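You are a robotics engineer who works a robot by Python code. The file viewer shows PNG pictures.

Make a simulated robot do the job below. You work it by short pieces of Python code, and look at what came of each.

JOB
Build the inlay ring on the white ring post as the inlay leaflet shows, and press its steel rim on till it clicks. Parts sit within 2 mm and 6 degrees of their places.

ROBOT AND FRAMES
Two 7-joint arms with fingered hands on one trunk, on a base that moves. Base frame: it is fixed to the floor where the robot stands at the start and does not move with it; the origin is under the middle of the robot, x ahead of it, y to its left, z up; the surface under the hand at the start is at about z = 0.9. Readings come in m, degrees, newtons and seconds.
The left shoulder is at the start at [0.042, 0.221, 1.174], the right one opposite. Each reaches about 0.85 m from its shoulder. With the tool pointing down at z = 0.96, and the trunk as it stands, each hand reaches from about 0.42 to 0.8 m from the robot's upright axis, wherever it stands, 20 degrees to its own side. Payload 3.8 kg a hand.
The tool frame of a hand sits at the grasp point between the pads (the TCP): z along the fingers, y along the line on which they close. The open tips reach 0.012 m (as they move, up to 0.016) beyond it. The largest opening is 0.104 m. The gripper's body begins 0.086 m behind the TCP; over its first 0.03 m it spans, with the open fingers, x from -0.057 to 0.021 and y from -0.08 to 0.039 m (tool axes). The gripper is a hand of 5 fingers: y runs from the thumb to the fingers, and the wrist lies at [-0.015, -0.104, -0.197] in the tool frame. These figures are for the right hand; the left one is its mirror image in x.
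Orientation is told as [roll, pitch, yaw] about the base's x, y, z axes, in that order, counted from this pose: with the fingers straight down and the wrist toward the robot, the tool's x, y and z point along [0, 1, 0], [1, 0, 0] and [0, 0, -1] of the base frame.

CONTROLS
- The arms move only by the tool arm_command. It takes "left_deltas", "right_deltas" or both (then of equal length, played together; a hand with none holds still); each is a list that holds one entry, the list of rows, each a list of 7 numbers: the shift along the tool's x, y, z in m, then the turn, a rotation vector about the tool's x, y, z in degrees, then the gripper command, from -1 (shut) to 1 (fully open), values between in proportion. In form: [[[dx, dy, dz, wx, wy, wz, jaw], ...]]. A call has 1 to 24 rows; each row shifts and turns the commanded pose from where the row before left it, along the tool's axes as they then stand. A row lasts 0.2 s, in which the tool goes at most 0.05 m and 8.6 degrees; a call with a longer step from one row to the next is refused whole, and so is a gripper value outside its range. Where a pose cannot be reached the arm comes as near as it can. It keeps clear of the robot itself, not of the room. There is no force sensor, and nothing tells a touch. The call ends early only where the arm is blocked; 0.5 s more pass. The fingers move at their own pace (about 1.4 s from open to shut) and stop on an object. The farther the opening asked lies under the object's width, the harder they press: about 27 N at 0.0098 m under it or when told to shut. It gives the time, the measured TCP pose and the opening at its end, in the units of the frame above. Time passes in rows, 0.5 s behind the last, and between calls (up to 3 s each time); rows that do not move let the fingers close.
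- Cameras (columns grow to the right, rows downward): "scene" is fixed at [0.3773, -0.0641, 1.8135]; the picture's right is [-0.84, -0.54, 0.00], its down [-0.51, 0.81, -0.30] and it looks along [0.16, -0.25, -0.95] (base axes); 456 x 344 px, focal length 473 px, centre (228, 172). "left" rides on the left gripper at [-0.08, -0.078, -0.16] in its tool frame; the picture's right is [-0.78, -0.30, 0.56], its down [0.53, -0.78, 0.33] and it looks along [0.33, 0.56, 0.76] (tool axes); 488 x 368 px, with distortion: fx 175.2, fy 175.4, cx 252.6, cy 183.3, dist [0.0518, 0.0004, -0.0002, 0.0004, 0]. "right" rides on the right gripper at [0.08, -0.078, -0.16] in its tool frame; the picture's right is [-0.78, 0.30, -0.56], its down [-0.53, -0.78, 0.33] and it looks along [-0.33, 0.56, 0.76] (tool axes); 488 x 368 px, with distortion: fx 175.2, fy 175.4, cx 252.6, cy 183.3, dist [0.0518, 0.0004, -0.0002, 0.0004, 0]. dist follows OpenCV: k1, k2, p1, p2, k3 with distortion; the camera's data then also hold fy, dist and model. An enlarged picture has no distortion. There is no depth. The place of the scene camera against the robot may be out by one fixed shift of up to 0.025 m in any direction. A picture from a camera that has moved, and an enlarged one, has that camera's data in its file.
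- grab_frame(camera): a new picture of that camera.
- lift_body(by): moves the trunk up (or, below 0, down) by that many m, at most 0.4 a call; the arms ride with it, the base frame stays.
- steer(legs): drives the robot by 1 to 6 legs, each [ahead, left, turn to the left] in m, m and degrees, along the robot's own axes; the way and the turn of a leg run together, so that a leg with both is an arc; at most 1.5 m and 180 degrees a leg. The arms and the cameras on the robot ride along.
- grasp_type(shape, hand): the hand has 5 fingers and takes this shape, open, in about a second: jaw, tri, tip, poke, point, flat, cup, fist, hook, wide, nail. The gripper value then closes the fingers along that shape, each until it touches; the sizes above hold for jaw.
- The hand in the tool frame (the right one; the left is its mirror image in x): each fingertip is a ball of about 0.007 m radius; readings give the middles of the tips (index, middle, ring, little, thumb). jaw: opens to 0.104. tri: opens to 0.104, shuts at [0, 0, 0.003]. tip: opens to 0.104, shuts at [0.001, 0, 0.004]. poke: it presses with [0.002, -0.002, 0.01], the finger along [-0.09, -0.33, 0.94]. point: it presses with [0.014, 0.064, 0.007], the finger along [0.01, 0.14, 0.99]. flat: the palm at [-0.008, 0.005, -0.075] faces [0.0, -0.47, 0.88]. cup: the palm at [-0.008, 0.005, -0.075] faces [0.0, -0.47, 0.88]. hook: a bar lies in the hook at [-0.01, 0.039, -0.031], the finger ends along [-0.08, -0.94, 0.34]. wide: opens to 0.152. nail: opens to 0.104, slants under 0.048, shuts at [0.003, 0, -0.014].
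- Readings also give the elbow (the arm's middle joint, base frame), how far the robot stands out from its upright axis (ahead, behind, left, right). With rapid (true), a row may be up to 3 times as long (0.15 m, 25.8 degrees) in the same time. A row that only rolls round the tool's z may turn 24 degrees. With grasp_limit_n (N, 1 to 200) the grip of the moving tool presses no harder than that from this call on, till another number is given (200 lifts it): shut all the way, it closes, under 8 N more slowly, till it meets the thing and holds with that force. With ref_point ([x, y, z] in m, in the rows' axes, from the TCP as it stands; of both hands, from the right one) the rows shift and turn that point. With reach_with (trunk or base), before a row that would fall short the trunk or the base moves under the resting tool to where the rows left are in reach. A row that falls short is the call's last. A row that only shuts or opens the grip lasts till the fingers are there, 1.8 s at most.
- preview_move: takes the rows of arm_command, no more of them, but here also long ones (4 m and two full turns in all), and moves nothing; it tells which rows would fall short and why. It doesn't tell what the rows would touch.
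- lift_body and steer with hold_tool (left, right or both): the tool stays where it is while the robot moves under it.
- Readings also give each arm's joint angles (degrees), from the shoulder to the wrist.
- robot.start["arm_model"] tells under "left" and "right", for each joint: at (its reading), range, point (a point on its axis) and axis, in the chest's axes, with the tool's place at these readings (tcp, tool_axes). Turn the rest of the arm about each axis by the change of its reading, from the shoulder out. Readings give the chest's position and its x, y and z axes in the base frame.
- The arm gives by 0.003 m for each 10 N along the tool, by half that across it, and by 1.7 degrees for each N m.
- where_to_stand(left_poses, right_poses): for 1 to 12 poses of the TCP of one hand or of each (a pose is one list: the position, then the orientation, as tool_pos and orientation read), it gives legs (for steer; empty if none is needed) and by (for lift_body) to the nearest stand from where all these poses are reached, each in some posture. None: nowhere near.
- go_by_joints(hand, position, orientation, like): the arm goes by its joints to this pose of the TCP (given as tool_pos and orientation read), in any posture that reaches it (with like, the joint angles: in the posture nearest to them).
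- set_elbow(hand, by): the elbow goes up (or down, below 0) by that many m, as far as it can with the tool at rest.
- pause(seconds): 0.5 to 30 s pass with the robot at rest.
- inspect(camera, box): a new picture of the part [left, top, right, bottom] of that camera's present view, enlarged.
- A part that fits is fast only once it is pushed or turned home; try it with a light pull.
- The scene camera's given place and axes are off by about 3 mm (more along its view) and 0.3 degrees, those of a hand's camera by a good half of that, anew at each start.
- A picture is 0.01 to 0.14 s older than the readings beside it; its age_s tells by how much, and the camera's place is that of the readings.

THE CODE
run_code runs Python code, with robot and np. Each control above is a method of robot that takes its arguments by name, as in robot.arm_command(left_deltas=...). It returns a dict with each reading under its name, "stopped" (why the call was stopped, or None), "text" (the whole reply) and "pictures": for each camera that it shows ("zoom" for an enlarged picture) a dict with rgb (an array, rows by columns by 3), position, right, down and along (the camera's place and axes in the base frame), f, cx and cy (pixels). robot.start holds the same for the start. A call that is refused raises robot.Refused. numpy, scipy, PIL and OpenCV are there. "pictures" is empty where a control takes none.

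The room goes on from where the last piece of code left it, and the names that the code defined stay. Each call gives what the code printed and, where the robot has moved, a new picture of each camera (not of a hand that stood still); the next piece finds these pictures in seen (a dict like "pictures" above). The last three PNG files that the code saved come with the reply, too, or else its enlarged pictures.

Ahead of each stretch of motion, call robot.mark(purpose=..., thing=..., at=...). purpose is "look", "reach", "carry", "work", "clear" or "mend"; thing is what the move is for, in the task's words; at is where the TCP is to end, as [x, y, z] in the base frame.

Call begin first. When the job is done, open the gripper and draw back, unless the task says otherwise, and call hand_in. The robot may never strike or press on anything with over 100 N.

Request:
begin()

```text
The code runs in /workdir/runs/start0.
time_s: 0.0
left_tool_pos: [0.4301, -0.027, 1.214]
left_orientation: [0.0, 0.0, 0.0]
left_width: 0.1038
left_shape: jaw
left_fingertips: [[-0.0057, 0.0576, 0.003], [0.0119, 0.0591, 0.0044], [0.028, 0.0598, 0.0004], [0.043, 0.0567, -0.0194], [0.0001, -0.0589, 0.0021]]
left_joint angles: [127.9, 21.8, -81.0, 102.0, 86.3, -97.8, 79.6]
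left_elbow: [0.2817, 0.3011, 1.3236]
right_tool_pos: [0.384, -0.47, 1.184]
right_orientation: [0.0, 0.1, 0.0]
right_width: 0.1033
right_shape: jaw
right_fingertips: [[0.0062, 0.0586, 0.0037], [-0.0107, 0.0584, 0.004], [-0.0285, 0.0591, 0.0], [-0.0428, 0.0568, -0.0191], [0.0008, -0.0589, 0.0028]]
right_joint angles: [71.7, 106.7, -34.4, 108.7, 102.4, -80.5, 8.9]
right_elbow: [-0.0093, -0.506, 1.2237]
trunk travel left (down, up): [-0.25, 0.206]
robot x, y, heading: [-0.0033, -0.0012, -0.0]
stands out: [0.506, 0.374, 0.363, 0.569]
chest position: [0.0029, 0.0011, 1.1788]
chest axes: [[0.9936, 0.0, -0.1129], [0.0, 1.0, 0.0001], [0.1129, -0.0001, 0.9936]]
at 0 s; pictures: scene, right, left
```

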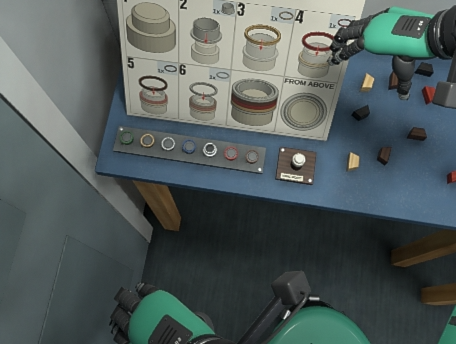

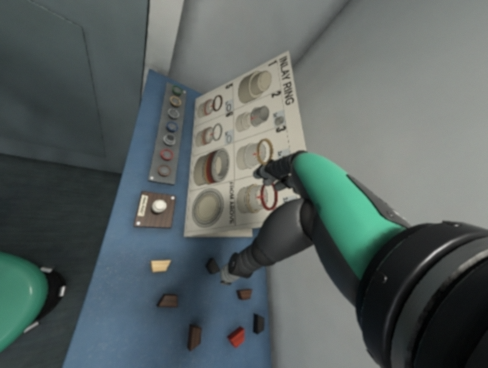

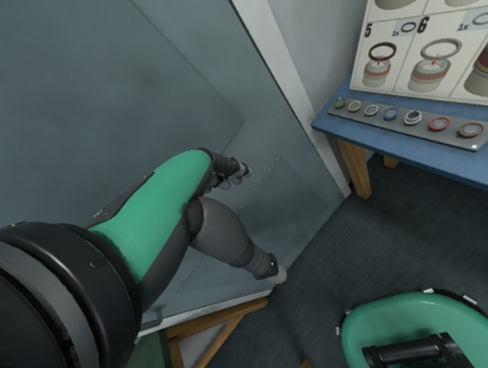

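```python
from PIL import Image
import cv2
print(robot.start.keys())
for k,v in robot.start['pictures'].items():
    print(k,{a:b for a,b in v.items() if a!='rgb'})
def zoom(cam,box,name=None):
    r=robot.inspect(camera=cam,box=box)
    p=r['pictures']['zoom']
    if name: Image.fromarray(p['rgb']).save(name)
    return p
z1=zoom('scene',[115,0,245,100],'a.png')
z2=zoom('scene',[230,0,370,105],'b.png')
z3=zoom('scene',[105,60,345,200],'c.png')
print(z1['rgb'].shape,{a:b for a,b in z1.items() if a!='rgb'})
```

```text
dict_keys(['stopped', 'text', 'time_s', 'left_tool_pos', 'left_orientation', 'left_width', 'left_shape', 'left_fingertips', 'left_joint angles', 'left_elbow', 'right_tool_pos', 'right_orientation', 'right_width', 'right_shape', 'right_fingertips', 'right_joint angles', 'right_elbow', 'trunk travel left (down, up)', 'robot x, y, heading', 'stands out', 'chest position', 'chest axes', 'pictures', 'arm_model'])
scene {'position': array([ 0.3773, -0.0641,  1.8135]), 'right': array([-0.8448, -0.5351,  0.    ]), 'down': array([-0.5106,  0.806 , -0.2993]), 'along': array([ 0.1602, -0.2529, -0.9542]), 'f': 472.6, 'cx': 228.0, 'cy': 172.0, 'age_s': 0.042}
right {'position': array([ 0.3058, -0.3892,  1.3438]), 'right': array([ 0.2962, -0.7759,  0.557 ]), 'down': array([-0.7759, -0.5355, -0.3334]), 'along': array([ 0.5569, -0.3334, -0.7607]), 'f': 175.2, 'cx': 252.6, 'cy': 183.3, 'fy': 175.4, 'dist': array([ 0.0518,  0.0004, -0.0002,  0.0004,  0.    ]), 'model': 'radial', 'age_s': 0.04}
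left {'position': array([ 0.3534, -0.1082,  1.3743]), 'right': array([-0.2947, -0.7767, -0.5566]), 'down': array([-0.7773,  0.5337, -0.3331]), 'along': array([ 0.5558,  0.3344, -0.761 ]), 'f': 175.2, 'cx': 252.6, 'cy': 183.3, 'fy': 175.4, 'dist': array([ 0.0518,  0.0004, -0.0002,  0.0004,  0.    ]), 'model': 'radial', 'age_s': 0.04}
(344, 456, 3) {'position': array([ 0.3773, -0.0641,  1.8135]), 'right': array([-0.8448, -0.5351,  0.    ]), 'down': array([-0.5106,  0.806 , -0.2993]), 'along': array([ 0.1602, -0.2529, -0.9542]), 'f': 1625.6, 'cx': 393.1, 'cy': 591.7, 'age_s': 0.042}
at 0 s; pictures: a.png, b.png, c.png
```

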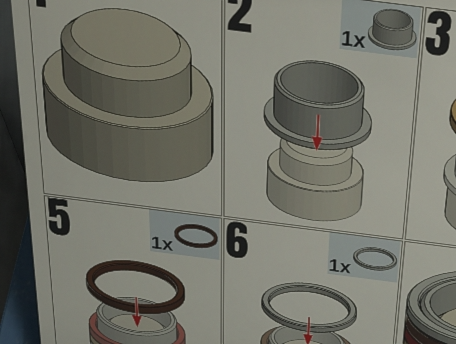

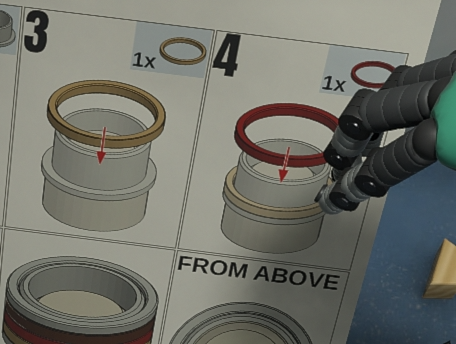

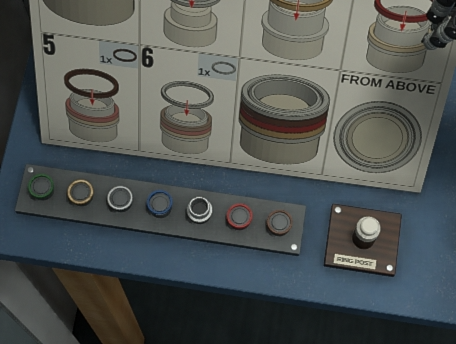

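```python
z1=zoom('scene',[110,110,190,170],'a.png')
z2=zoom('scene',[190,125,270,185],'b.png')
z3=zoom('scene',[260,135,336,192],'c.png')
for z in (z1,z2,z3): print({a:b for a,b in z.items() if a!='rgb'})
```

```text
{'position': array([ 0.3773, -0.0641,  1.8135]), 'right': array([-0.8448, -0.5351,  0.    ]), 'down': array([-0.5106,  0.806 , -0.2993]), 'along': array([ 0.1602, -0.2529, -0.9542]), 'f': 2693.6, 'cx': 672.6, 'cy': 354.4, 'age_s': 0.042}
{'position': array([ 0.3773, -0.0641,  1.8135]), 'right': array([-0.8448, -0.5351,  0.    ]), 'down': array([-0.5106,  0.806 , -0.2993]), 'along': array([ 0.1602, -0.2529, -0.9542]), 'f': 2693.6, 'cx': 216.6, 'cy': 268.9, 'age_s': 0.042}
{'position': array([ 0.3773, -0.0641,  1.8135]), 'right': array([-0.8448, -0.5351,  0.    ]), 'down': array([-0.5106,  0.806 , -0.2993]), 'along': array([ 0.1602, -0.2529, -0.9542]), 'f': 2835.4, 'cx': -192.0, 'cy': 223.0, 'age_s': 0.042}
at 0 s; pictures: a.png, b.png, c.png
```

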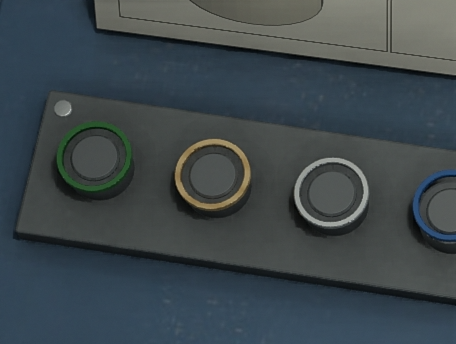

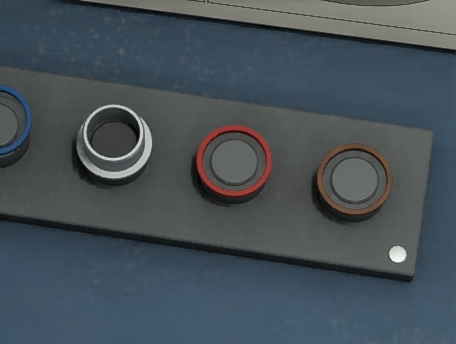

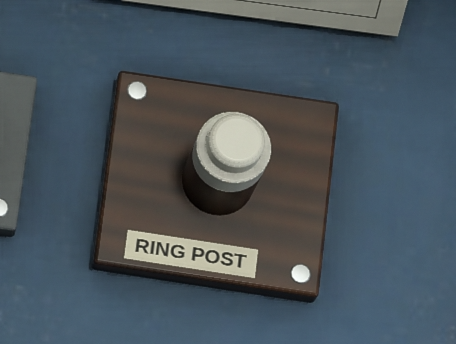

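```python
z4=zoom('scene',[225,65,335,140],'a.png')
z5=zoom('scene',[125,55,235,135],'b.png')
z6=zoom('right',[130,40,330,250],'c.png')
print(robot.start['arm_model'])
print(robot.start['text'])
```

```text
{'left': {'at': [127.86, 21.77, -81.0, 102.01, 86.3, -97.82, 79.59], 'range': [[-66.0, 170.0], [-23.0, 147.0], [-147.0, 147.0], [2.0, 144.0], [-164.0, 164.0], [-115.0, 115.0], [-172.0, 172.0]], 'point': [[0.0398, 0.1522, 0.0002], [0.0398, 0.2212, 0.0002], [0.104, 0.2537, 0.0502], [0.2596, 0.3024, 0.177], [0.2858, 0.2053, 0.2189], [0.2939, -0.012, 0.2685], [0.3318, -0.012, 0.2286]], 'axis': [[0.0, -1.0, 0.0001], [-0.6138, 0.0001, 0.7894], [-0.7331, -0.371, -0.57], [0.6521, -0.1453, -0.7441], [-0.0364, 0.9743, -0.2222], [-0.7136, -0.181, -0.6768], [-0.6882, 0.0002, 0.7256]], 'slides': [False, False, False, False, False, False, False], 'tcp': [0.42, -0.0271, 0.0843], 'tool_axes': [[-0.0001, 1.0, -0.0003], [0.9936, 0.0001, 0.1129], [0.1129, -0.0003, -0.9936]]}, 'right': {'at': [71.66, 106.74, -34.44, 108.69, 102.42, -80.53, 8.89], 'range': [[-66.0, 170.0], [-23.0, 147.0], [-147.0, 147.0], [2.0, 144.0], [-164.0, 164.0], [-115.0, 115.0], [-172.0, 172.0]], 'point': [[0.0398, -0.1519, 0.0003], [0.0398, -0.221, 0.0003], [0.0158, -0.3049, 0.0082], [-0.0172, -0.5054, 0.0449], [0.0685, -0.5178, 0.1111], [0.2515, -0.4837, 0.234], [0.2893, -0.4838, 0.1941]], 'axis': [[0.0, -1.0, 0.0001], [-0.3144, -0.0001, -0.9493], [-0.2735, -0.9576, 0.0907], [-0.5718, 0.2376, 0.7852], [0.8203, 0.1526, 0.5512], [0.1121, -0.988, 0.1066], [0.6882, -0.0002, -0.7255]], 'slides': [False, False, False, False, False, False, False], 'tcp': [0.3776, -0.4688, 0.0498], 'tool_axes': [[0.0, 1.0, -0.0003], [0.9936, 0.0001, 0.113], [0.113, -0.0003, -0.9936]]}}
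time_s: 0.0
left_tool_pos: [0.4301, -0.027, 1.214]
left_orientation: [0.0, 0.0, 0.0]
left_width: 0.1038
left_shape: jaw
left_fingertips: [[-0.0057, 0.0576, 0.003], [0.0119, 0.0591, 0.0044], [0.028, 0.0598, 0.0004], [0.043, 0.0567, -0.0194], [0.0001, -0.0589, 0.0021]]
left_joint angles: [127.9, 21.8, -81.0, 102.0, 86.3, -97.8, 79.6]
left_elbow: [0.2817, 0.3011, 1.3236]
right_tool_pos: [0.384, -0.47, 1.184]
right_orientation: [0.0, 0.1, 0.0]
right_width: 0.1033
right_shape: jaw
right_fingertips: [[0.0062, 0.0586, 0.0037], [-0.0107, 0.0584, 0.004], [-0.0285, 0.0591, 0.0], [-0.0428, 0.0568, -0.0191], [0.0008, -0.0589, 0.0028]]
right_joint angles: [71.7, 106.7, -34.4, 108.7, 102.4, -80.5, 8.9]
right_elbow: [-0.0093, -0.506, 1.2237]
trunk travel left (down, up): [-0.25, 0.206]
robot x, y, heading: [-0.0033, -0.0012, -0.0]
stands out: [0.506, 0.374, 0.363, 0.569]
chest position: [0.0029, 0.0011, 1.1788]
chest axes: [[0.9936, 0.0, -0.1129], [0.0, 1.0, 0.0001], [0.1129, -0.0001, 0.9936]]
at 0 s; pictures: a.png, b.png, c.png
```

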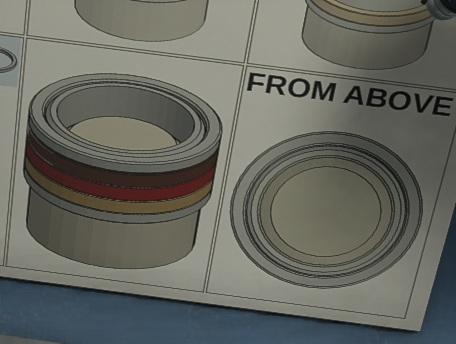

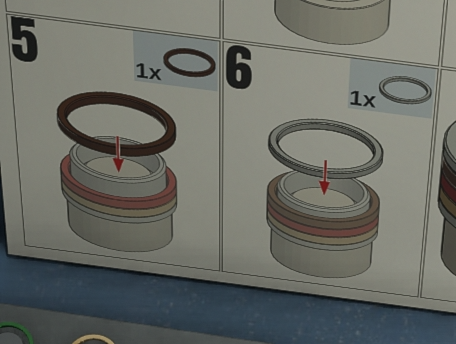

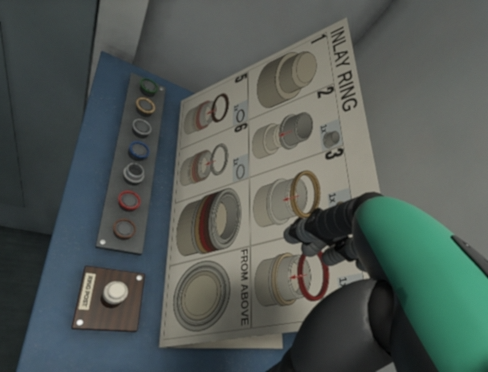

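```python
S1,S2,S3=z1,z2,z3
R1=zoom('right',[125,175,205,235],'a.png')
R2=zoom('right',[130,125,210,185],'b.png')
R3=zoom('right',[135,78,215,138],'c.png')
for z in (R1,R2,R3): print({a:b for a,b in z.items() if a!='rgb'}, z['rgb'].shape)
```

```text
{'position': array([ 0.3058, -0.3892,  1.3438]), 'right': array([ 0.2962, -0.7759,  0.557 ]), 'down': array([-0.7759, -0.5355, -0.3334]), 'along': array([ 0.5569, -0.3334, -0.7607]), 'f': 1096.7, 'cx': 781.3, 'cy': 51.6, 'age_s': 0.04} (372, 488, 3)
{'position': array([ 0.3058, -0.3892,  1.3438]), 'right': array([ 0.2962, -0.7759,  0.557 ]), 'down': array([-0.7759, -0.5355, -0.3334]), 'along': array([ 0.5569, -0.3334, -0.7607]), 'f': 1098.1, 'cx': 751.5, 'cy': 361.8, 'age_s': 0.04} (372, 488, 3)
{'position': array([ 0.3058, -0.3892,  1.3438]), 'right': array([ 0.2962, -0.7759,  0.557 ]), 'down': array([-0.7759, -0.5355, -0.3334]), 'along': array([ 0.5569, -0.3334, -0.7607]), 'f': 1098.2, 'cx': 719.0, 'cy': 647.5, 'age_s': 0.04} (372, 488, 3)
at 0 s; pictures: a.png, b.png, c.png
```

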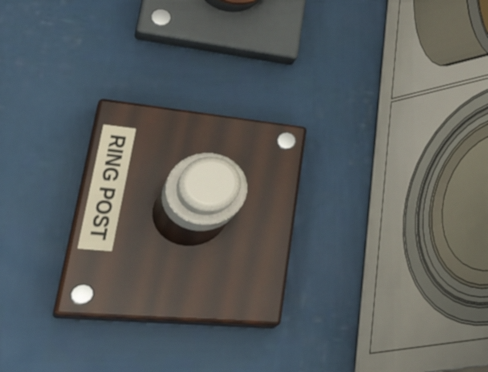

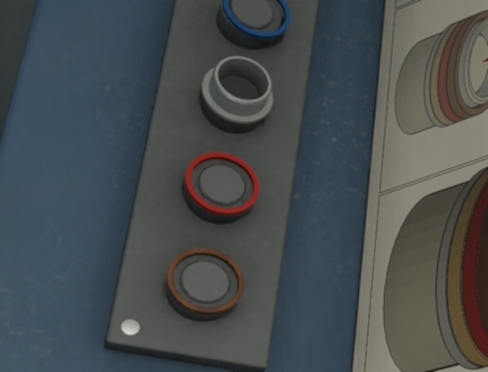

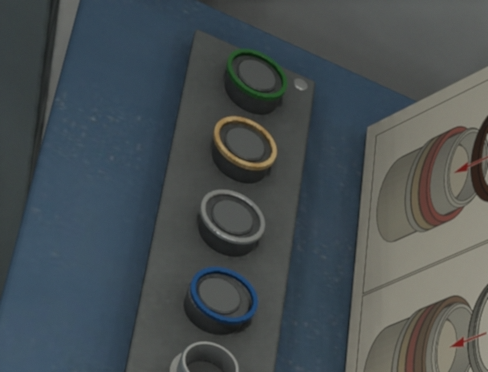

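```python
L1=zoom('left',[325,80,405,140],'a.png')
L2=zoom('left',[400,95,487,160],'b.png')
L3=zoom('left',[300,0,487,170],'c.png')
for z in (L1,L2,L3): print({a:b for a,b in z.items() if a!='rgb'}, z['rgb'].shape)
```

```text
{'position': array([ 0.3534, -0.1082,  1.3743]), 'right': array([-0.2947, -0.7767, -0.5566]), 'down': array([-0.7773,  0.5337, -0.3331]), 'along': array([ 0.5558,  0.3344, -0.761 ]), 'f': 1105.2, 'cx': -440.4, 'cy': 634.3, 'age_s': 0.04} (372, 488, 3)
{'position': array([ 0.3534, -0.1082,  1.3743]), 'right': array([-0.2947, -0.7767, -0.5566]), 'down': array([-0.7773,  0.5337, -0.3331]), 'along': array([ 0.5558,  0.3344, -0.761 ]), 'f': 1039.2, 'cx': -816.0, 'cy': 499.8, 'age_s': 0.04} (372, 488, 3)
{'position': array([ 0.3534, -0.1082,  1.3743]), 'right': array([-0.2947, -0.7767, -0.5566]), 'down': array([-0.7773,  0.5337, -0.3331]), 'along': array([ 0.5558,  0.3344, -0.761 ]), 'f': 404.8, 'cx': -49.1, 'cy': 400.6, 'age_s': 0.04} (372, 488, 3)
at 0 s; pictures: a.png, b.png, c.png
```

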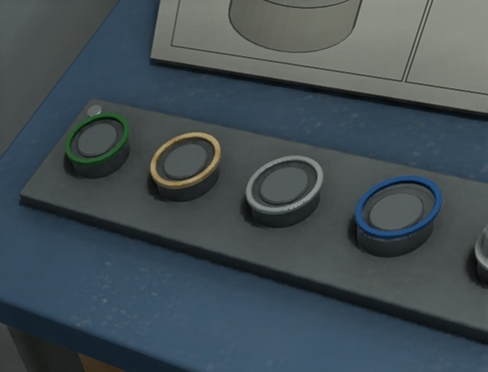

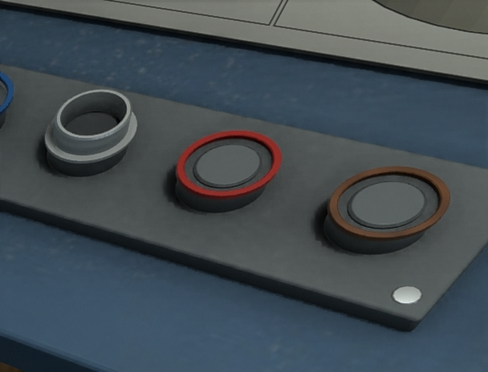

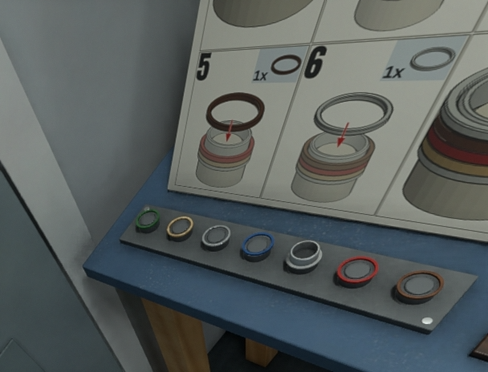

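```python
def ray(p,uv):
    u,v=uv
    if 'dist' in p and p.get('dist') is not None and np.any(p['dist']):
        K=np.array([[p['f'],0,p['cx']],[0,p.get('fy',p['f']),p['cy']],[0,0,1]])
        x,y=cv2.undistortPoints(np.array([[[u,v]]],float),K,np.array(p['dist'],float))[0,0]
    else:
        x,y=(u-p['cx'])/p['f'],(v-p['cy'])/p['f']
    d=np.array(p['along'])+x*np.array(p['right'])+y*np.array(p['down'])
    return np.array(p['position'],float),d/np.linalg.norm(d)
def proj(p,P):
    P=np.atleast_2d(P)-np.array(p['position'])
    z=P@np.array(p['along']); x=P@np.array(p['right'])/z; y=P@np.array(p['down'])/z
    if 'dist' in p and p.get('dist') is not None:
        k1,k2,p1,p2,k3=p['dist']; r2=x*x+y*y; s=1+k1*r2+k2*r2*r2+k3*r2**3
        x,y=x*s+2*p1*x*y+p2*(r2+2*x*x), y*s+p1*(r2+2*y*y)+2*p2*x*y
    return np.stack([p['cx']+p['f']*x,p['cy']+p.get('fy',p['f'])*y],1)
def tri(obs):
    A=np.zeros((3,3));b=np.zeros(3);rs=[]
    for p,uv in obs:
        o,d=ray(p,uv);M=np.eye(3)-np.outer(d,d);A+=M;b+=M@o;rs.append((o,M))
    P=np.linalg.solve(A,b)
    return P,[round(1000*np.linalg.norm(M@(P-o)),2) for o,M in rs]
def onz(p,uv,z):
    o,d=ray(p,uv);return o+d*(z-o[2])/d[2]
np.set_printoptions(precision=4,suppress=True,linewidth=150)
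obs={'scrB':[(S2,(397,254)),(R2,(130,326)),(L2,(406,295))],
'scrG':[(S1,(63,107)),(R3,(301,84)),(L1,(94,110))],
'green':[(S1,(94,157)),(R3,(256,73)),(L1,(97,139))],
'tan':[(S1,(213,174)),(R3,(245,141)),(L1,(186,160))],
'steel':[(S1,(331,192)),(R3,(232,216)),(L1,(285,184))],
'core':[(S2,(114,132)),(R2,(243,79)),(L2,(94,112))],
'red':[(S2,(234,160)),(R2,(222,183)),(L2,(229,162))],
'brown':[(S2,(354,179)),(R2,(205,280)),(L2,(389,202))]}
for k,o in obs.items():
    P,e=tri(o[1:]); o0,d0=ray(*o[0]); off=(P-o0)-d0*((P-o0)@d0)
    print(k,P,e,'scene off',off*1000)
print('post',tri([(S3,(235,139)),(R1,(211,182))]))
print(tri([(S3,(137,90)),(R1,(286,140))]),tri([(S3,(300,273)),(R1,(81,294))]))
```

```text
scrB [ 0.4745 -0.34    0.9156] [np.float64(1.98), np.float64(1.98)] scene off [-3.0416  0.3729 -0.4547]
scrG [ 0.7618 -0.2622  0.9141] [np.float64(3.2), np.float64(3.2)] scene off [-1.5797  1.414  -0.993 ]
green [ 0.735  -0.2501  0.9273] [np.float64(2.96), np.float64(2.96)] scene off [-2.2055  1.0218 -1.1128]
tan [ 0.6955 -0.2672  0.928 ] [np.float64(2.63), np.float64(2.63)] scene off [-2.3252  0.9804 -1.0689]
steel [ 0.6564 -0.2843  0.9274] [np.float64(2.85), np.float64(2.85)] scene off [-2.7622  0.7312 -1.0621]
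core [ 0.5782 -0.3183  0.9385] [np.float64(2.75), np.float64(2.75)] scene off [-2.3468  0.4813 -0.6858]
red [ 0.5388 -0.335   0.9287] [np.float64(2.62), np.float64(2.62)] scene off [-3.0632  0.2391 -0.6436]
brown [ 0.4995 -0.3516  0.929 ] [np.float64(2.2), np.float64(2.2)] scene off [-3.3922  0.0184 -0.4879]
post (array([ 0.4192, -0.388 ,  0.953 ]), [np.float64(2.26), np.float64(2.26)])
(array([ 0.4582, -0.4014,  0.9105]), [np.float64(2.3), np.float64(2.3)]) (array([ 0.3793, -0.3743,  0.9125]), [np.float64(2.54), np.float64(2.54)])
at 0 s; pictures: none, as the robot has not moved
```

```python
SS=robot.start['pictures']['scene']; RR=robot.start['pictures']['right']; LL=robot.start['pictures']['left']
def show(p,name,k=2,pts=None):
    im=cv2.resize(np.ascontiguousarray(p['rgb']),None,fx=k,fy=k,interpolation=cv2.INTER_CUBIC)
    if pts is not None:
        for u,v in pts: cv2.circle(im,(int(round((u+.5)*k-.5)),int(round((v+.5)*k-.5))),2,(255,0,255),-1)
    Image.fromarray(im).save(name)
S7=zoom('scene',[100,0,380,200]); 
show(S7,'a.png'); show(z6,'b.png'); show(L3,'c.png')
```

```text
at 0 s; pictures: a.png, b.png, c.png
```

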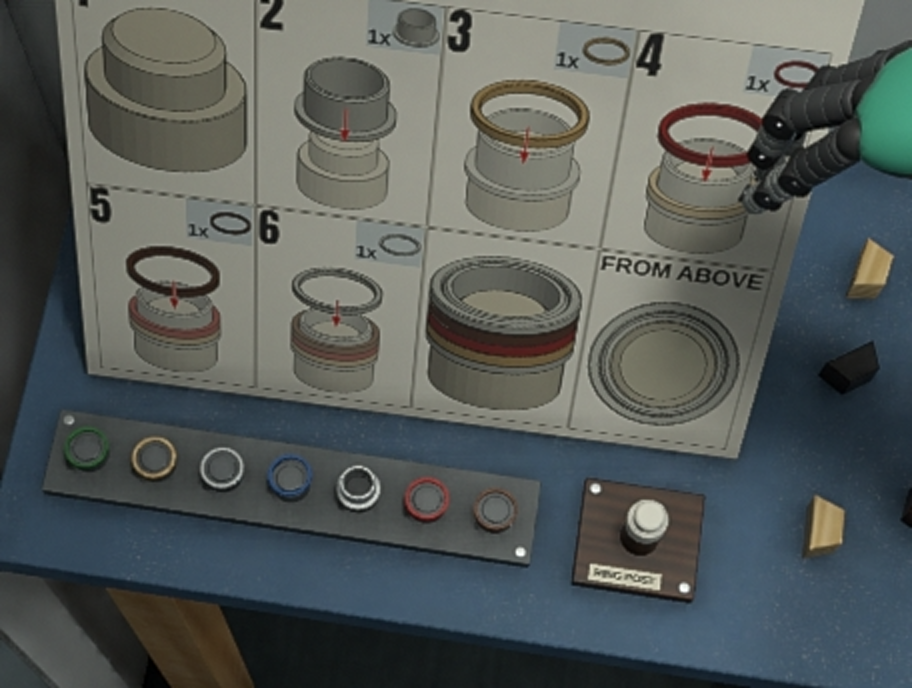

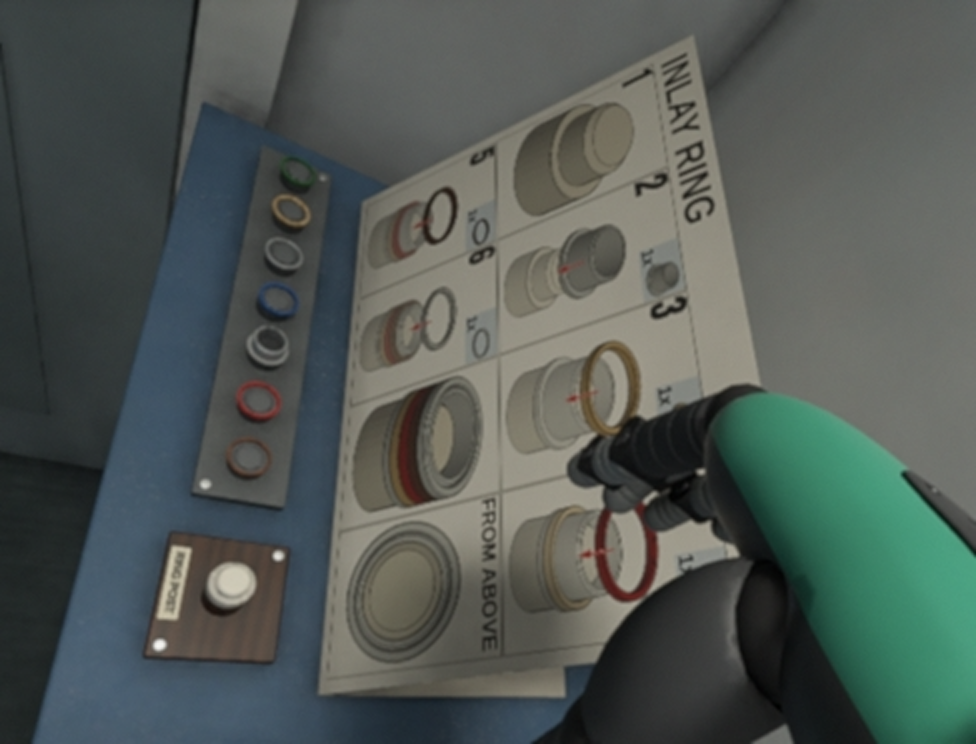

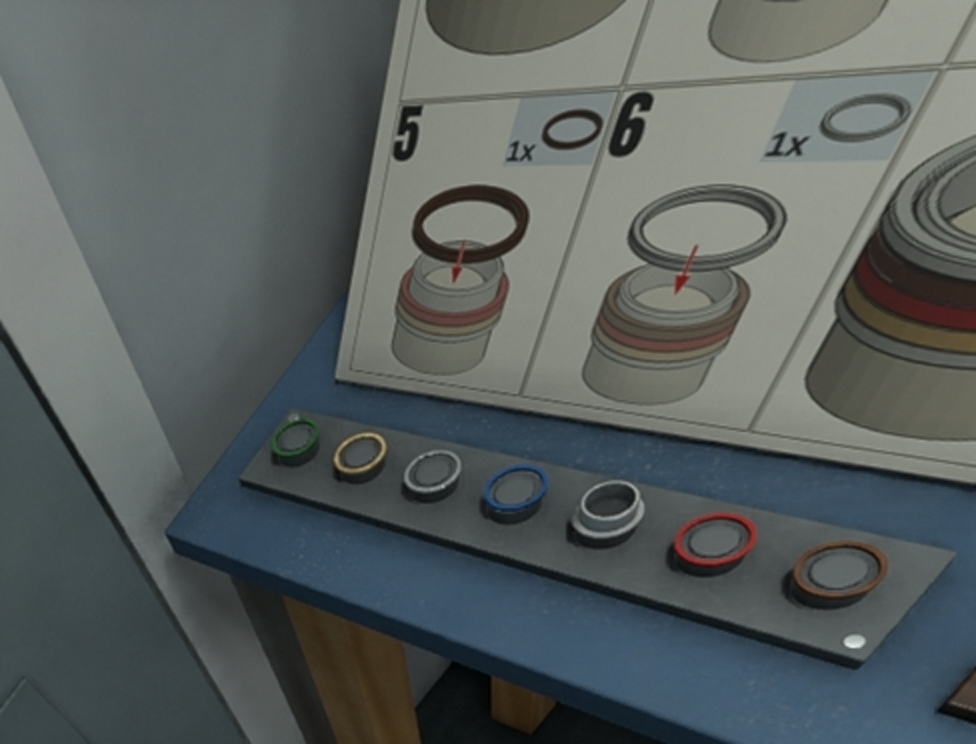

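```python
h=lambda *a:tuple(x/2 for x in a)
pts={'BL':[(S7,h(87,373)),(z6,h(362,203)),(L3,h(335,380))],
'BR':[(S7,h(738,457)),(z6,h(319,693))],
'g56':[(S7,h(256,203)),(z6,h(499,237)),(L3,h(622,86))],
'g67':[(S7,h(427,227)),(z6,h(500,353)),(L3,h(941,66))],
'g78':[(S7,h(601,248)),(z6,h(502,491))],
}
LP={}
for k,o in pts.items():
    LP[k],e=tri(o);print(k,LP[k],e)
A=np.array(list(LP.values()));c=A.mean(0);n=np.linalg.svd(A-c)[2][2];n*=np.sign(n[2]);print(n,np.degrees(np.arccos(n[2])))
o,d=ray(z6,h(693,36));print('top',o+d*((c-o)@n)/(d@n))
u=np.array([0.735-0.4995,-0.2501+0.3516,0]);u/=np.linalg.norm(u);w=np.array([u[1],-u[0],0]);print(u,w,np.degrees(np.arctan2(u[1],u[0])))
for k,P in LP.items(): print(k,(P-np.array([0.5782,-0.3183,0.9]))@np.array([u,w,[0,0,1]]).T)
print((np.array([0.4192,-0.388,0.953])-np.array([0.5782,-0.3183,0.9]))@np.array([u,w,[0,0,1]]).T)
```

```text
BL [ 0.7748 -0.2965  0.906 ] [np.float64(1.62), np.float64(3.93), np.float64(2.38)]
BR [ 0.3933 -0.4677  0.9098] [np.float64(2.08), np.float64(2.08)]
g56 [ 0.7017 -0.4031  1.0302] [np.float64(1.0), np.float64(2.5), np.float64(1.69)]
g67 [ 0.6109 -0.4438  1.0292] [np.float64(0.35), np.float64(2.37), np.float64(2.03)]
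g78 [ 0.5203 -0.4866  1.0251] [np.float64(1.3), np.float64(1.3)]
[-0.3567  0.7945  0.4915] 60.56088357359297
top [ 0.829  -0.4311  1.1648]
[0.9183 0.3958 0.    ] [ 0.3958 -0.9183  0.    ] 23.315939616357312
BL [0.1891 0.0578 0.006 ]
BR [-0.2289  0.064   0.0098]
g56 [0.0799 0.1267 0.1302]
g67 [-0.0197  0.1282  0.1292]
g78 [-0.1198  0.1316  0.1251]
[-0.1736  0.0011  0.053 ]
at 0 s; pictures: none, as the robot has not moved
```

```python
from scipy.spatial.transform import Rotation as Rot
R0=np.array([[0,1,0],[1,0,0],[0,0,-1.]]).T
def Rof(o): return Rot.from_euler('xyz',o,degrees=True).as_matrix()@R0
def oof(R): return Rot.from_matrix(R@R0.T).as_euler('xyz',degrees=True)
cmd={'p':np.array(robot.start['right_tool_pos']),'R':Rof(robot.start['right_orientation']),'j':1.0}
def rows_from(poses,p,R):
    rows=[]
    for (q,Q,j) in poses:
        d=R.T@(q-p); w=Rot.from_matrix(R.T@Q).as_rotvec(degrees=True)
        rows.append([*map(float,d),*map(float,w),float(j)]);p,R=q,Q
    return rows
for yaw in (-66.7,-55,-45):
    Q=Rof([0,0,yaw])
    P=[[0.5782,-0.3183,1.0],[0.5782,-0.3183,0.935],[0.4192,-0.388,0.95],[0.6955,-0.2672,0.98],[0.6955,-0.2672,0.928],[0.4192,-0.388,0.95],[0.4995,-0.3516,0.929]]
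    r=robot.preview_move(right_deltas=[rows_from([(np.array(x),Q,0) for x in P],cmd['p'],cmd['R'])])
    print(yaw,r['text']); print({k:v for k,v in r.items() if k not in('text','pictures')})
```

```text
-66.7 every row is in reach
right fingertips at the last pose, as now bent (base frame): [[0.528, -0.401, 0.927], [0.513, -0.409, 0.926], [0.497, -0.416, 0.93], [0.483, -0.42, 0.949], [0.476, -0.296, 0.928]]
{'stopped': None, 'every row is in reach': '', 'right fingertips at the last pose, as now bent (base frame)': [[0.528, -0.401, 0.927], [0.513, -0.409, 0.926], [0.497, -0.416, 0.93], [0.483, -0.42, 0.949], [0.476, -0.296, 0.928]]}
-55 every row is in reach
right fingertips at the last pose, as now bent (base frame): [[0.538, -0.395, 0.927], [0.524, -0.405, 0.926], [0.511, -0.415, 0.93], [0.497, -0.422, 0.949], [0.466, -0.302, 0.928]]
{'stopped': None, 'every row is in reach': '', 'right fingertips at the last pose, as now bent (base frame)': [[0.538, -0.395, 0.927], [0.524, -0.405, 0.926], [0.511, -0.415, 0.93], [0.497, -0.422, 0.949], [0.466, -0.302, 0.928]]}
-45 every row is in reach
right fingertips at the last pose, as now bent (base frame): [[0.545, -0.387, 0.927], [0.534, -0.4, 0.926], [0.522, -0.412, 0.93], [0.509, -0.421, 0.949], [0.458, -0.309, 0.928]]
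{'stopped': None, 'every row is in reach': '', 'right fingertips at the last pose, as now bent (base frame)': [[0.545, -0.387, 0.927], [0.534, -0.4, 0.926], [0.522, -0.412, 0.93], [0.509, -0.421, 0.949], [0.458, -0.309, 0.928]]}
at 0 s; pictures: scene
```

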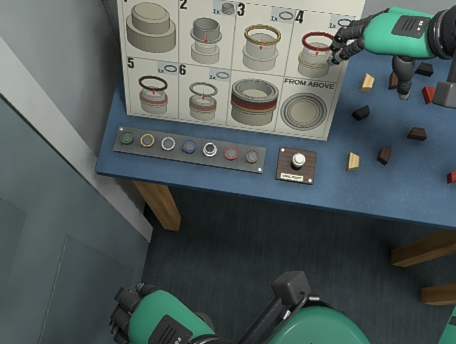

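```python
def tips_world(r):
    return np.array(r['right_tool_pos'])+np.array(r['right_fingertips'])@Rof(r['right_orientation']).T
T=tips_world(robot.start)
F1=zoom('right',[235,140,315,200]);F2=zoom('right',[195,240,275,300]);F3=zoom('scene',[320,20,420,105])
show(F1,'a.png',2,proj(F1,T));show(F2,'b.png',2,proj(F2,T));show(F3,'c.png',2,proj(F3,T))
print(proj(F1,T),proj(F2,T))
```

```text
[[142.5754 211.4884]
 [201.6162 256.1256]
 [274.7732 291.3419]
 [384.3184 307.1978]
 [-43.7991 814.7197]] [[ 385.7786 -392.8769]
 [ 444.9952 -348.1067]
 [ 518.3699 -312.7857]
 [ 628.2412 -296.8825]
 [ 198.8493  212.1502]]
at 0 s; pictures: a.png, b.png, c.png
```

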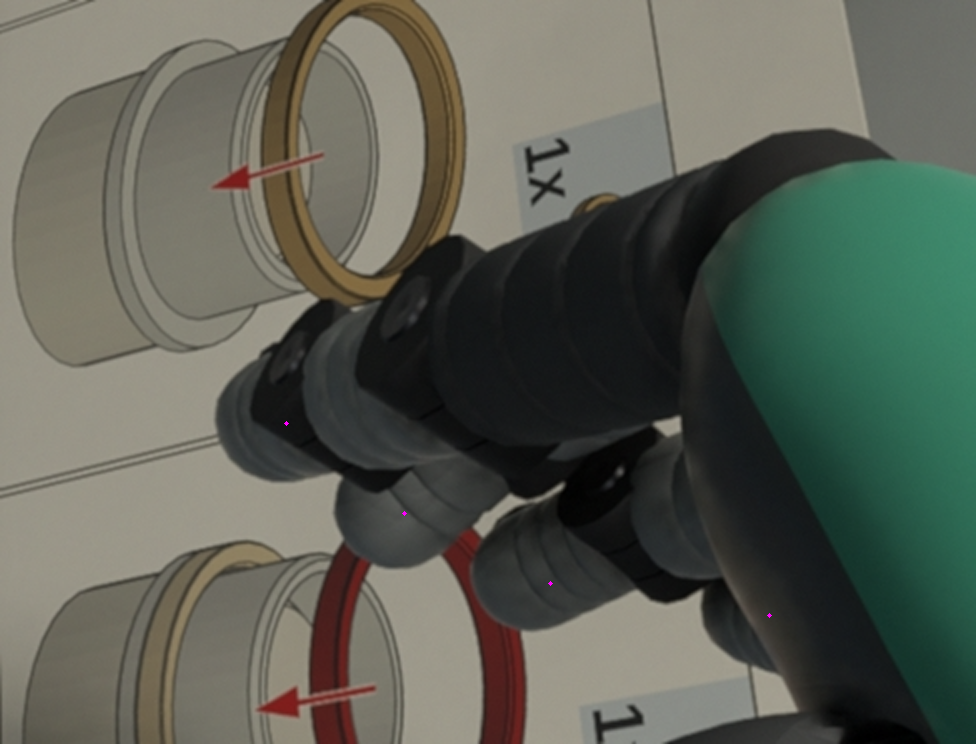

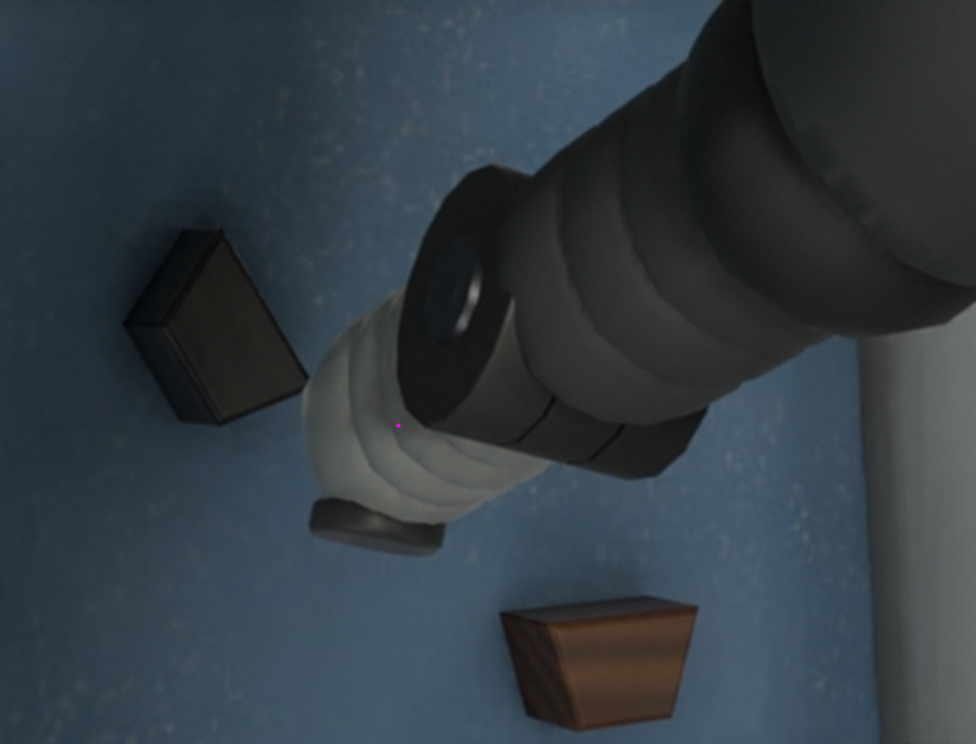

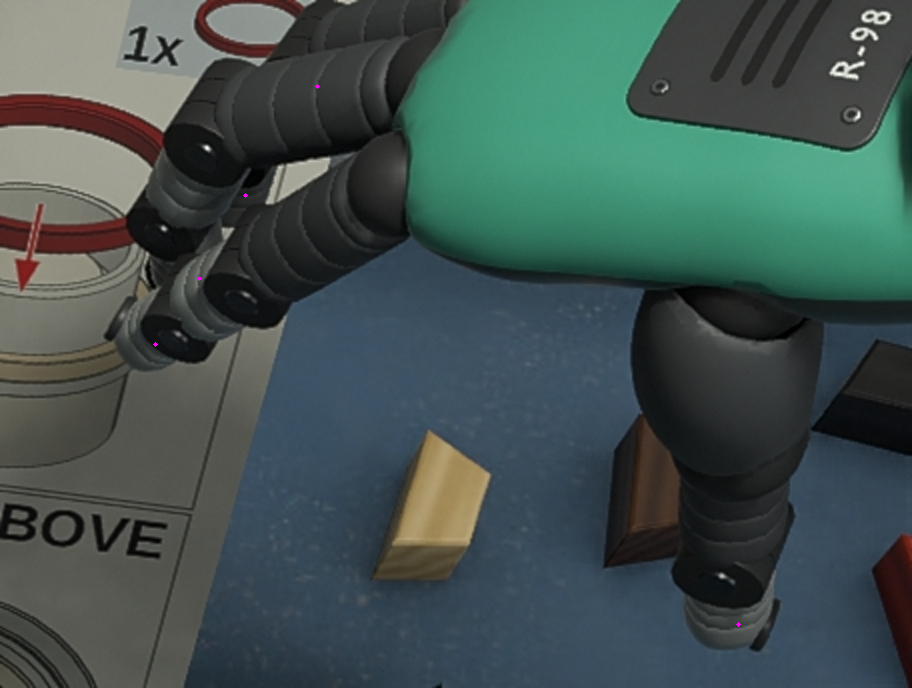

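```python
LOG=[]
def jv(w): return float(np.clip(-1+2*w/0.104,-1,1))
def path(way,vmax=0.04,wmax=8.0,ease=True,n=None):
    """way: list of (p, orient, jaw); smooth rows through the waypoints"""
    P=[cmd['p']]+[np.array(x[0],float) for x in way]
    Rs=[cmd['R']]+[Rof(x[1]) if np.ndim(x[1])==1 else x[1] for x in way]
    J=[cmd['j']]+[x[2] for x in way]
    c=[max(np.linalg.norm(P[i+1]-P[i])/vmax,Rot.from_matrix(Rs[i].T@Rs[i+1]).magnitude()*57.3/wmax,1e-3) for i in range(len(way))]
    S=np.r_[0,np.cumsum(c)]
    if n is None: n=max(1,int(np.ceil(S[-1]*(1.25 if ease else 1))))
    t=np.arange(1,n+1)/n
    if ease:
        a=0.2; v=1/(1-a)
        t=np.where(t<a,v*t*t/(2*a),np.where(t>1-a,1-v*(1-t)**2/(2*a),v*(t-a/2)))
    out=[]
    for s in t*S[-1]:
        i=min(np.searchsorted(S,s,side='right')-1,len(way)-1);f=min(1,(s-S[i])/c[i])
        out.append((P[i]+f*(P[i+1]-P[i]),Rs[i]@Rot.from_rotvec(f*Rot.from_matrix(Rs[i].T@Rs[i+1]).as_rotvec()).as_matrix(),J[i]+f*(J[i+1]-J[i])))
    return out
def report(r):
    print('t',r['time_s'],'stopped',r['stopped'],'pos',r['right_tool_pos'],'ori',r['right_orientation'],'w',r['right_width'])
    print(' meas-cmd mm',(np.array(r['right_tool_pos'])-cmd['p'])*1000,'cmd',cmd['p'])
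    print(' tips',r['right_fingertips']); print(' joints',r['right_joint angles'],'chest',r['chest position'],'base',r['robot x, y, heading'])
def play(poses,**kw):
    global last
    rows=rows_from(poses,cmd['p'],cmd['R'])
    r=robot.arm_command(right_deltas=[rows],**kw)
    cmd['p'],cmd['R'],cmd['j']=poses[-1]
    last=r;LOG.append((dict(cmd),r));report(r);return r
robot.mark(purpose='reach',thing='steel core',at=[0.578,-0.318,0.936])
r=robot.grasp_type(shape='tri',hand='right');report(r)
YAW=-66.7
r=play(path([([0.465,-0.375,1.05],[0,0,-45],jv(0.05))]))
print(r['text'])
```

```text
t 0.9 stopped None pos [0.3839, -0.47, 1.184] ori [0.0, 0.1, 0.0] w 0.102
 meas-cmd mm [-0.1  0.   0. ] cmd [ 0.384 -0.47   1.184]
 tips [[0.0079, 0.0578, 0.0036], [-0.0093, 0.0598, 0.0039], [-0.0251, -0.0078, -0.0506], [-0.0374, -0.0087, -0.0551], [0.0008, -0.0589, 0.0028]]
 joints [71.7, 106.7, -34.4, 108.7, 102.4, -80.5, 8.9] chest [0.0029, 0.0011, 1.1788] base [-0.0033, -0.0012, -0.0]
t 3.0 stopped None pos [0.4621, -0.3729, 1.0496] ori [0.2, -0.1, -45.0] w 0.0496
 meas-cmd mm [-2.9  2.1 -0.4] cmd [ 0.465 -0.375  1.05 ]
 tips [[0.0084, 0.032, 0.0043], [-0.0087, 0.0313, 0.0031], [-0.0251, -0.0068, -0.0563], [-0.0366, -0.008, -0.0619], [0.0001, -0.0304, 0.003]]
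 joints [58.4, 74.2, -35.0, 121.6, 52.5, -104.5, 75.8] chest [0.0027, 0.0011, 1.1789] base [-0.0033, -0.0012, -0.0]
time_s: 3.0
left_tool_pos: [0.4301, -0.0272, 1.2139]
left_orientation: [0.0, 0.0, 0.0]
left_width: 0.1038
left_shape: jaw
left_fingertips: [[-0.0057, 0.0576, 0.003], [0.0119, 0.0591, 0.0044], [0.028, 0.0598, 0.0004], [0.043, 0.0567, -0.0194], [0.0001, -0.0589, 0.0021]]
left_joint angles: [127.8, 21.7, -81.0, 102.0, 86.3, -97.8, 79.6]
left_elbow: [0.2817, 0.3011, 1.3236]
right_tool_pos: [0.4621, -0.3729, 1.0496]
right_orientation: [0.2, -0.1, -45.0]
right_width: 0.0496
right_shape: tri
right_fingertips: [[0.0084, 0.032, 0.0043], [-0.0087, 0.0313, 0.0031], [-0.0251, -0.0068, -0.0563], [-0.0366, -0.008, -0.0619], [0.0001, -0.0304, 0.003]]
right_joint angles: [58.4, 74.2, -35.0, 121.6, 52.5, -104.5, 75.8]
right_elbow: [0.1326, -0.4944, 1.1321]
right joints allow a turn about the tool's z of: [20.0, -230.0]
trunk travel left (down, up): [-0.25, 0.206]
robot x, y, heading: [-0.0033, -0.0012, -0.0]
stands out: [0.516, 0.374, 0.363, 0.573]
chest position: [0.0027, 0.0011, 1.1789]
chest axes: [[0.9936, 0.0, -0.1127], [0.0, 1.0, 0.0001], [0.1127, -0.0001, 0.9936]]
at 3 s; pictures: scene, right
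```

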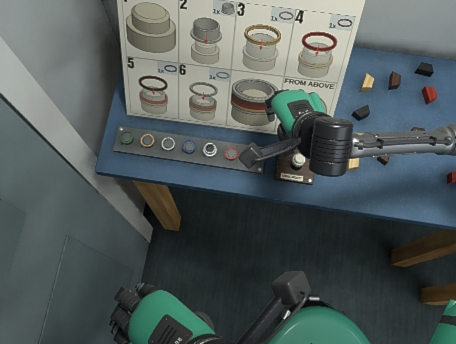

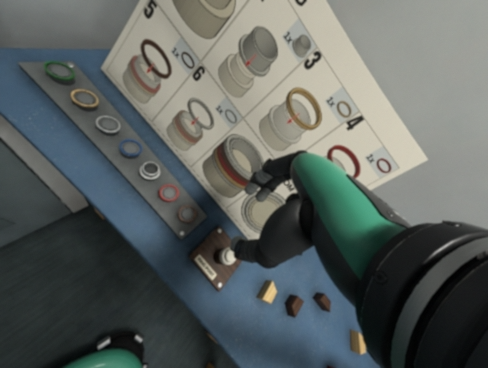

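```python
def zat(cam,P,ref,half=41):
    uv=proj(ref,P)[0];W,H=(488,368) if cam!='scene' else (456,344)
    hw=half;hh=half*H/W
    l=int(round(np.clip(uv[0]-hw,0,W-2*hw)));t=int(round(np.clip(uv[1]-hh,0,H-2*hh)))
    r=robot.inspect(camera=cam,box=[l,t,int(l+2*hw),int(round(t+2*hh))])
    return r['pictures']['zoom']
g=robot.grab_frame(camera='right');print(g['text']);G=g['pictures']['right']
print(seen['right']['position'],G['position'],G['along'])
W0={'post':[0.4192,-0.388,0.945],'brown':[0.4995,-0.3516,0.929],'red':[0.5388,-0.335,0.9287],'core':[0.5782,-0.3183,0.933],'steel':[0.6564,-0.2843,0.9274],'tan':[0.6955,-0.2672,0.928],'green':[0.735,-0.2501,0.9273]}
V1={k:zat('right',P,G) for k,P in W0.items()}
show(V1['post'],'a.png');show(V1['red'],'b.png');show(V1['steel'],'c.png')
```

```text
taken
[ 0.4654 -0.263   1.2095] [ 0.4654 -0.263   1.2095] [ 0.1585 -0.628  -0.7619]
at 3 s; pictures: a.png, b.png, c.png
```

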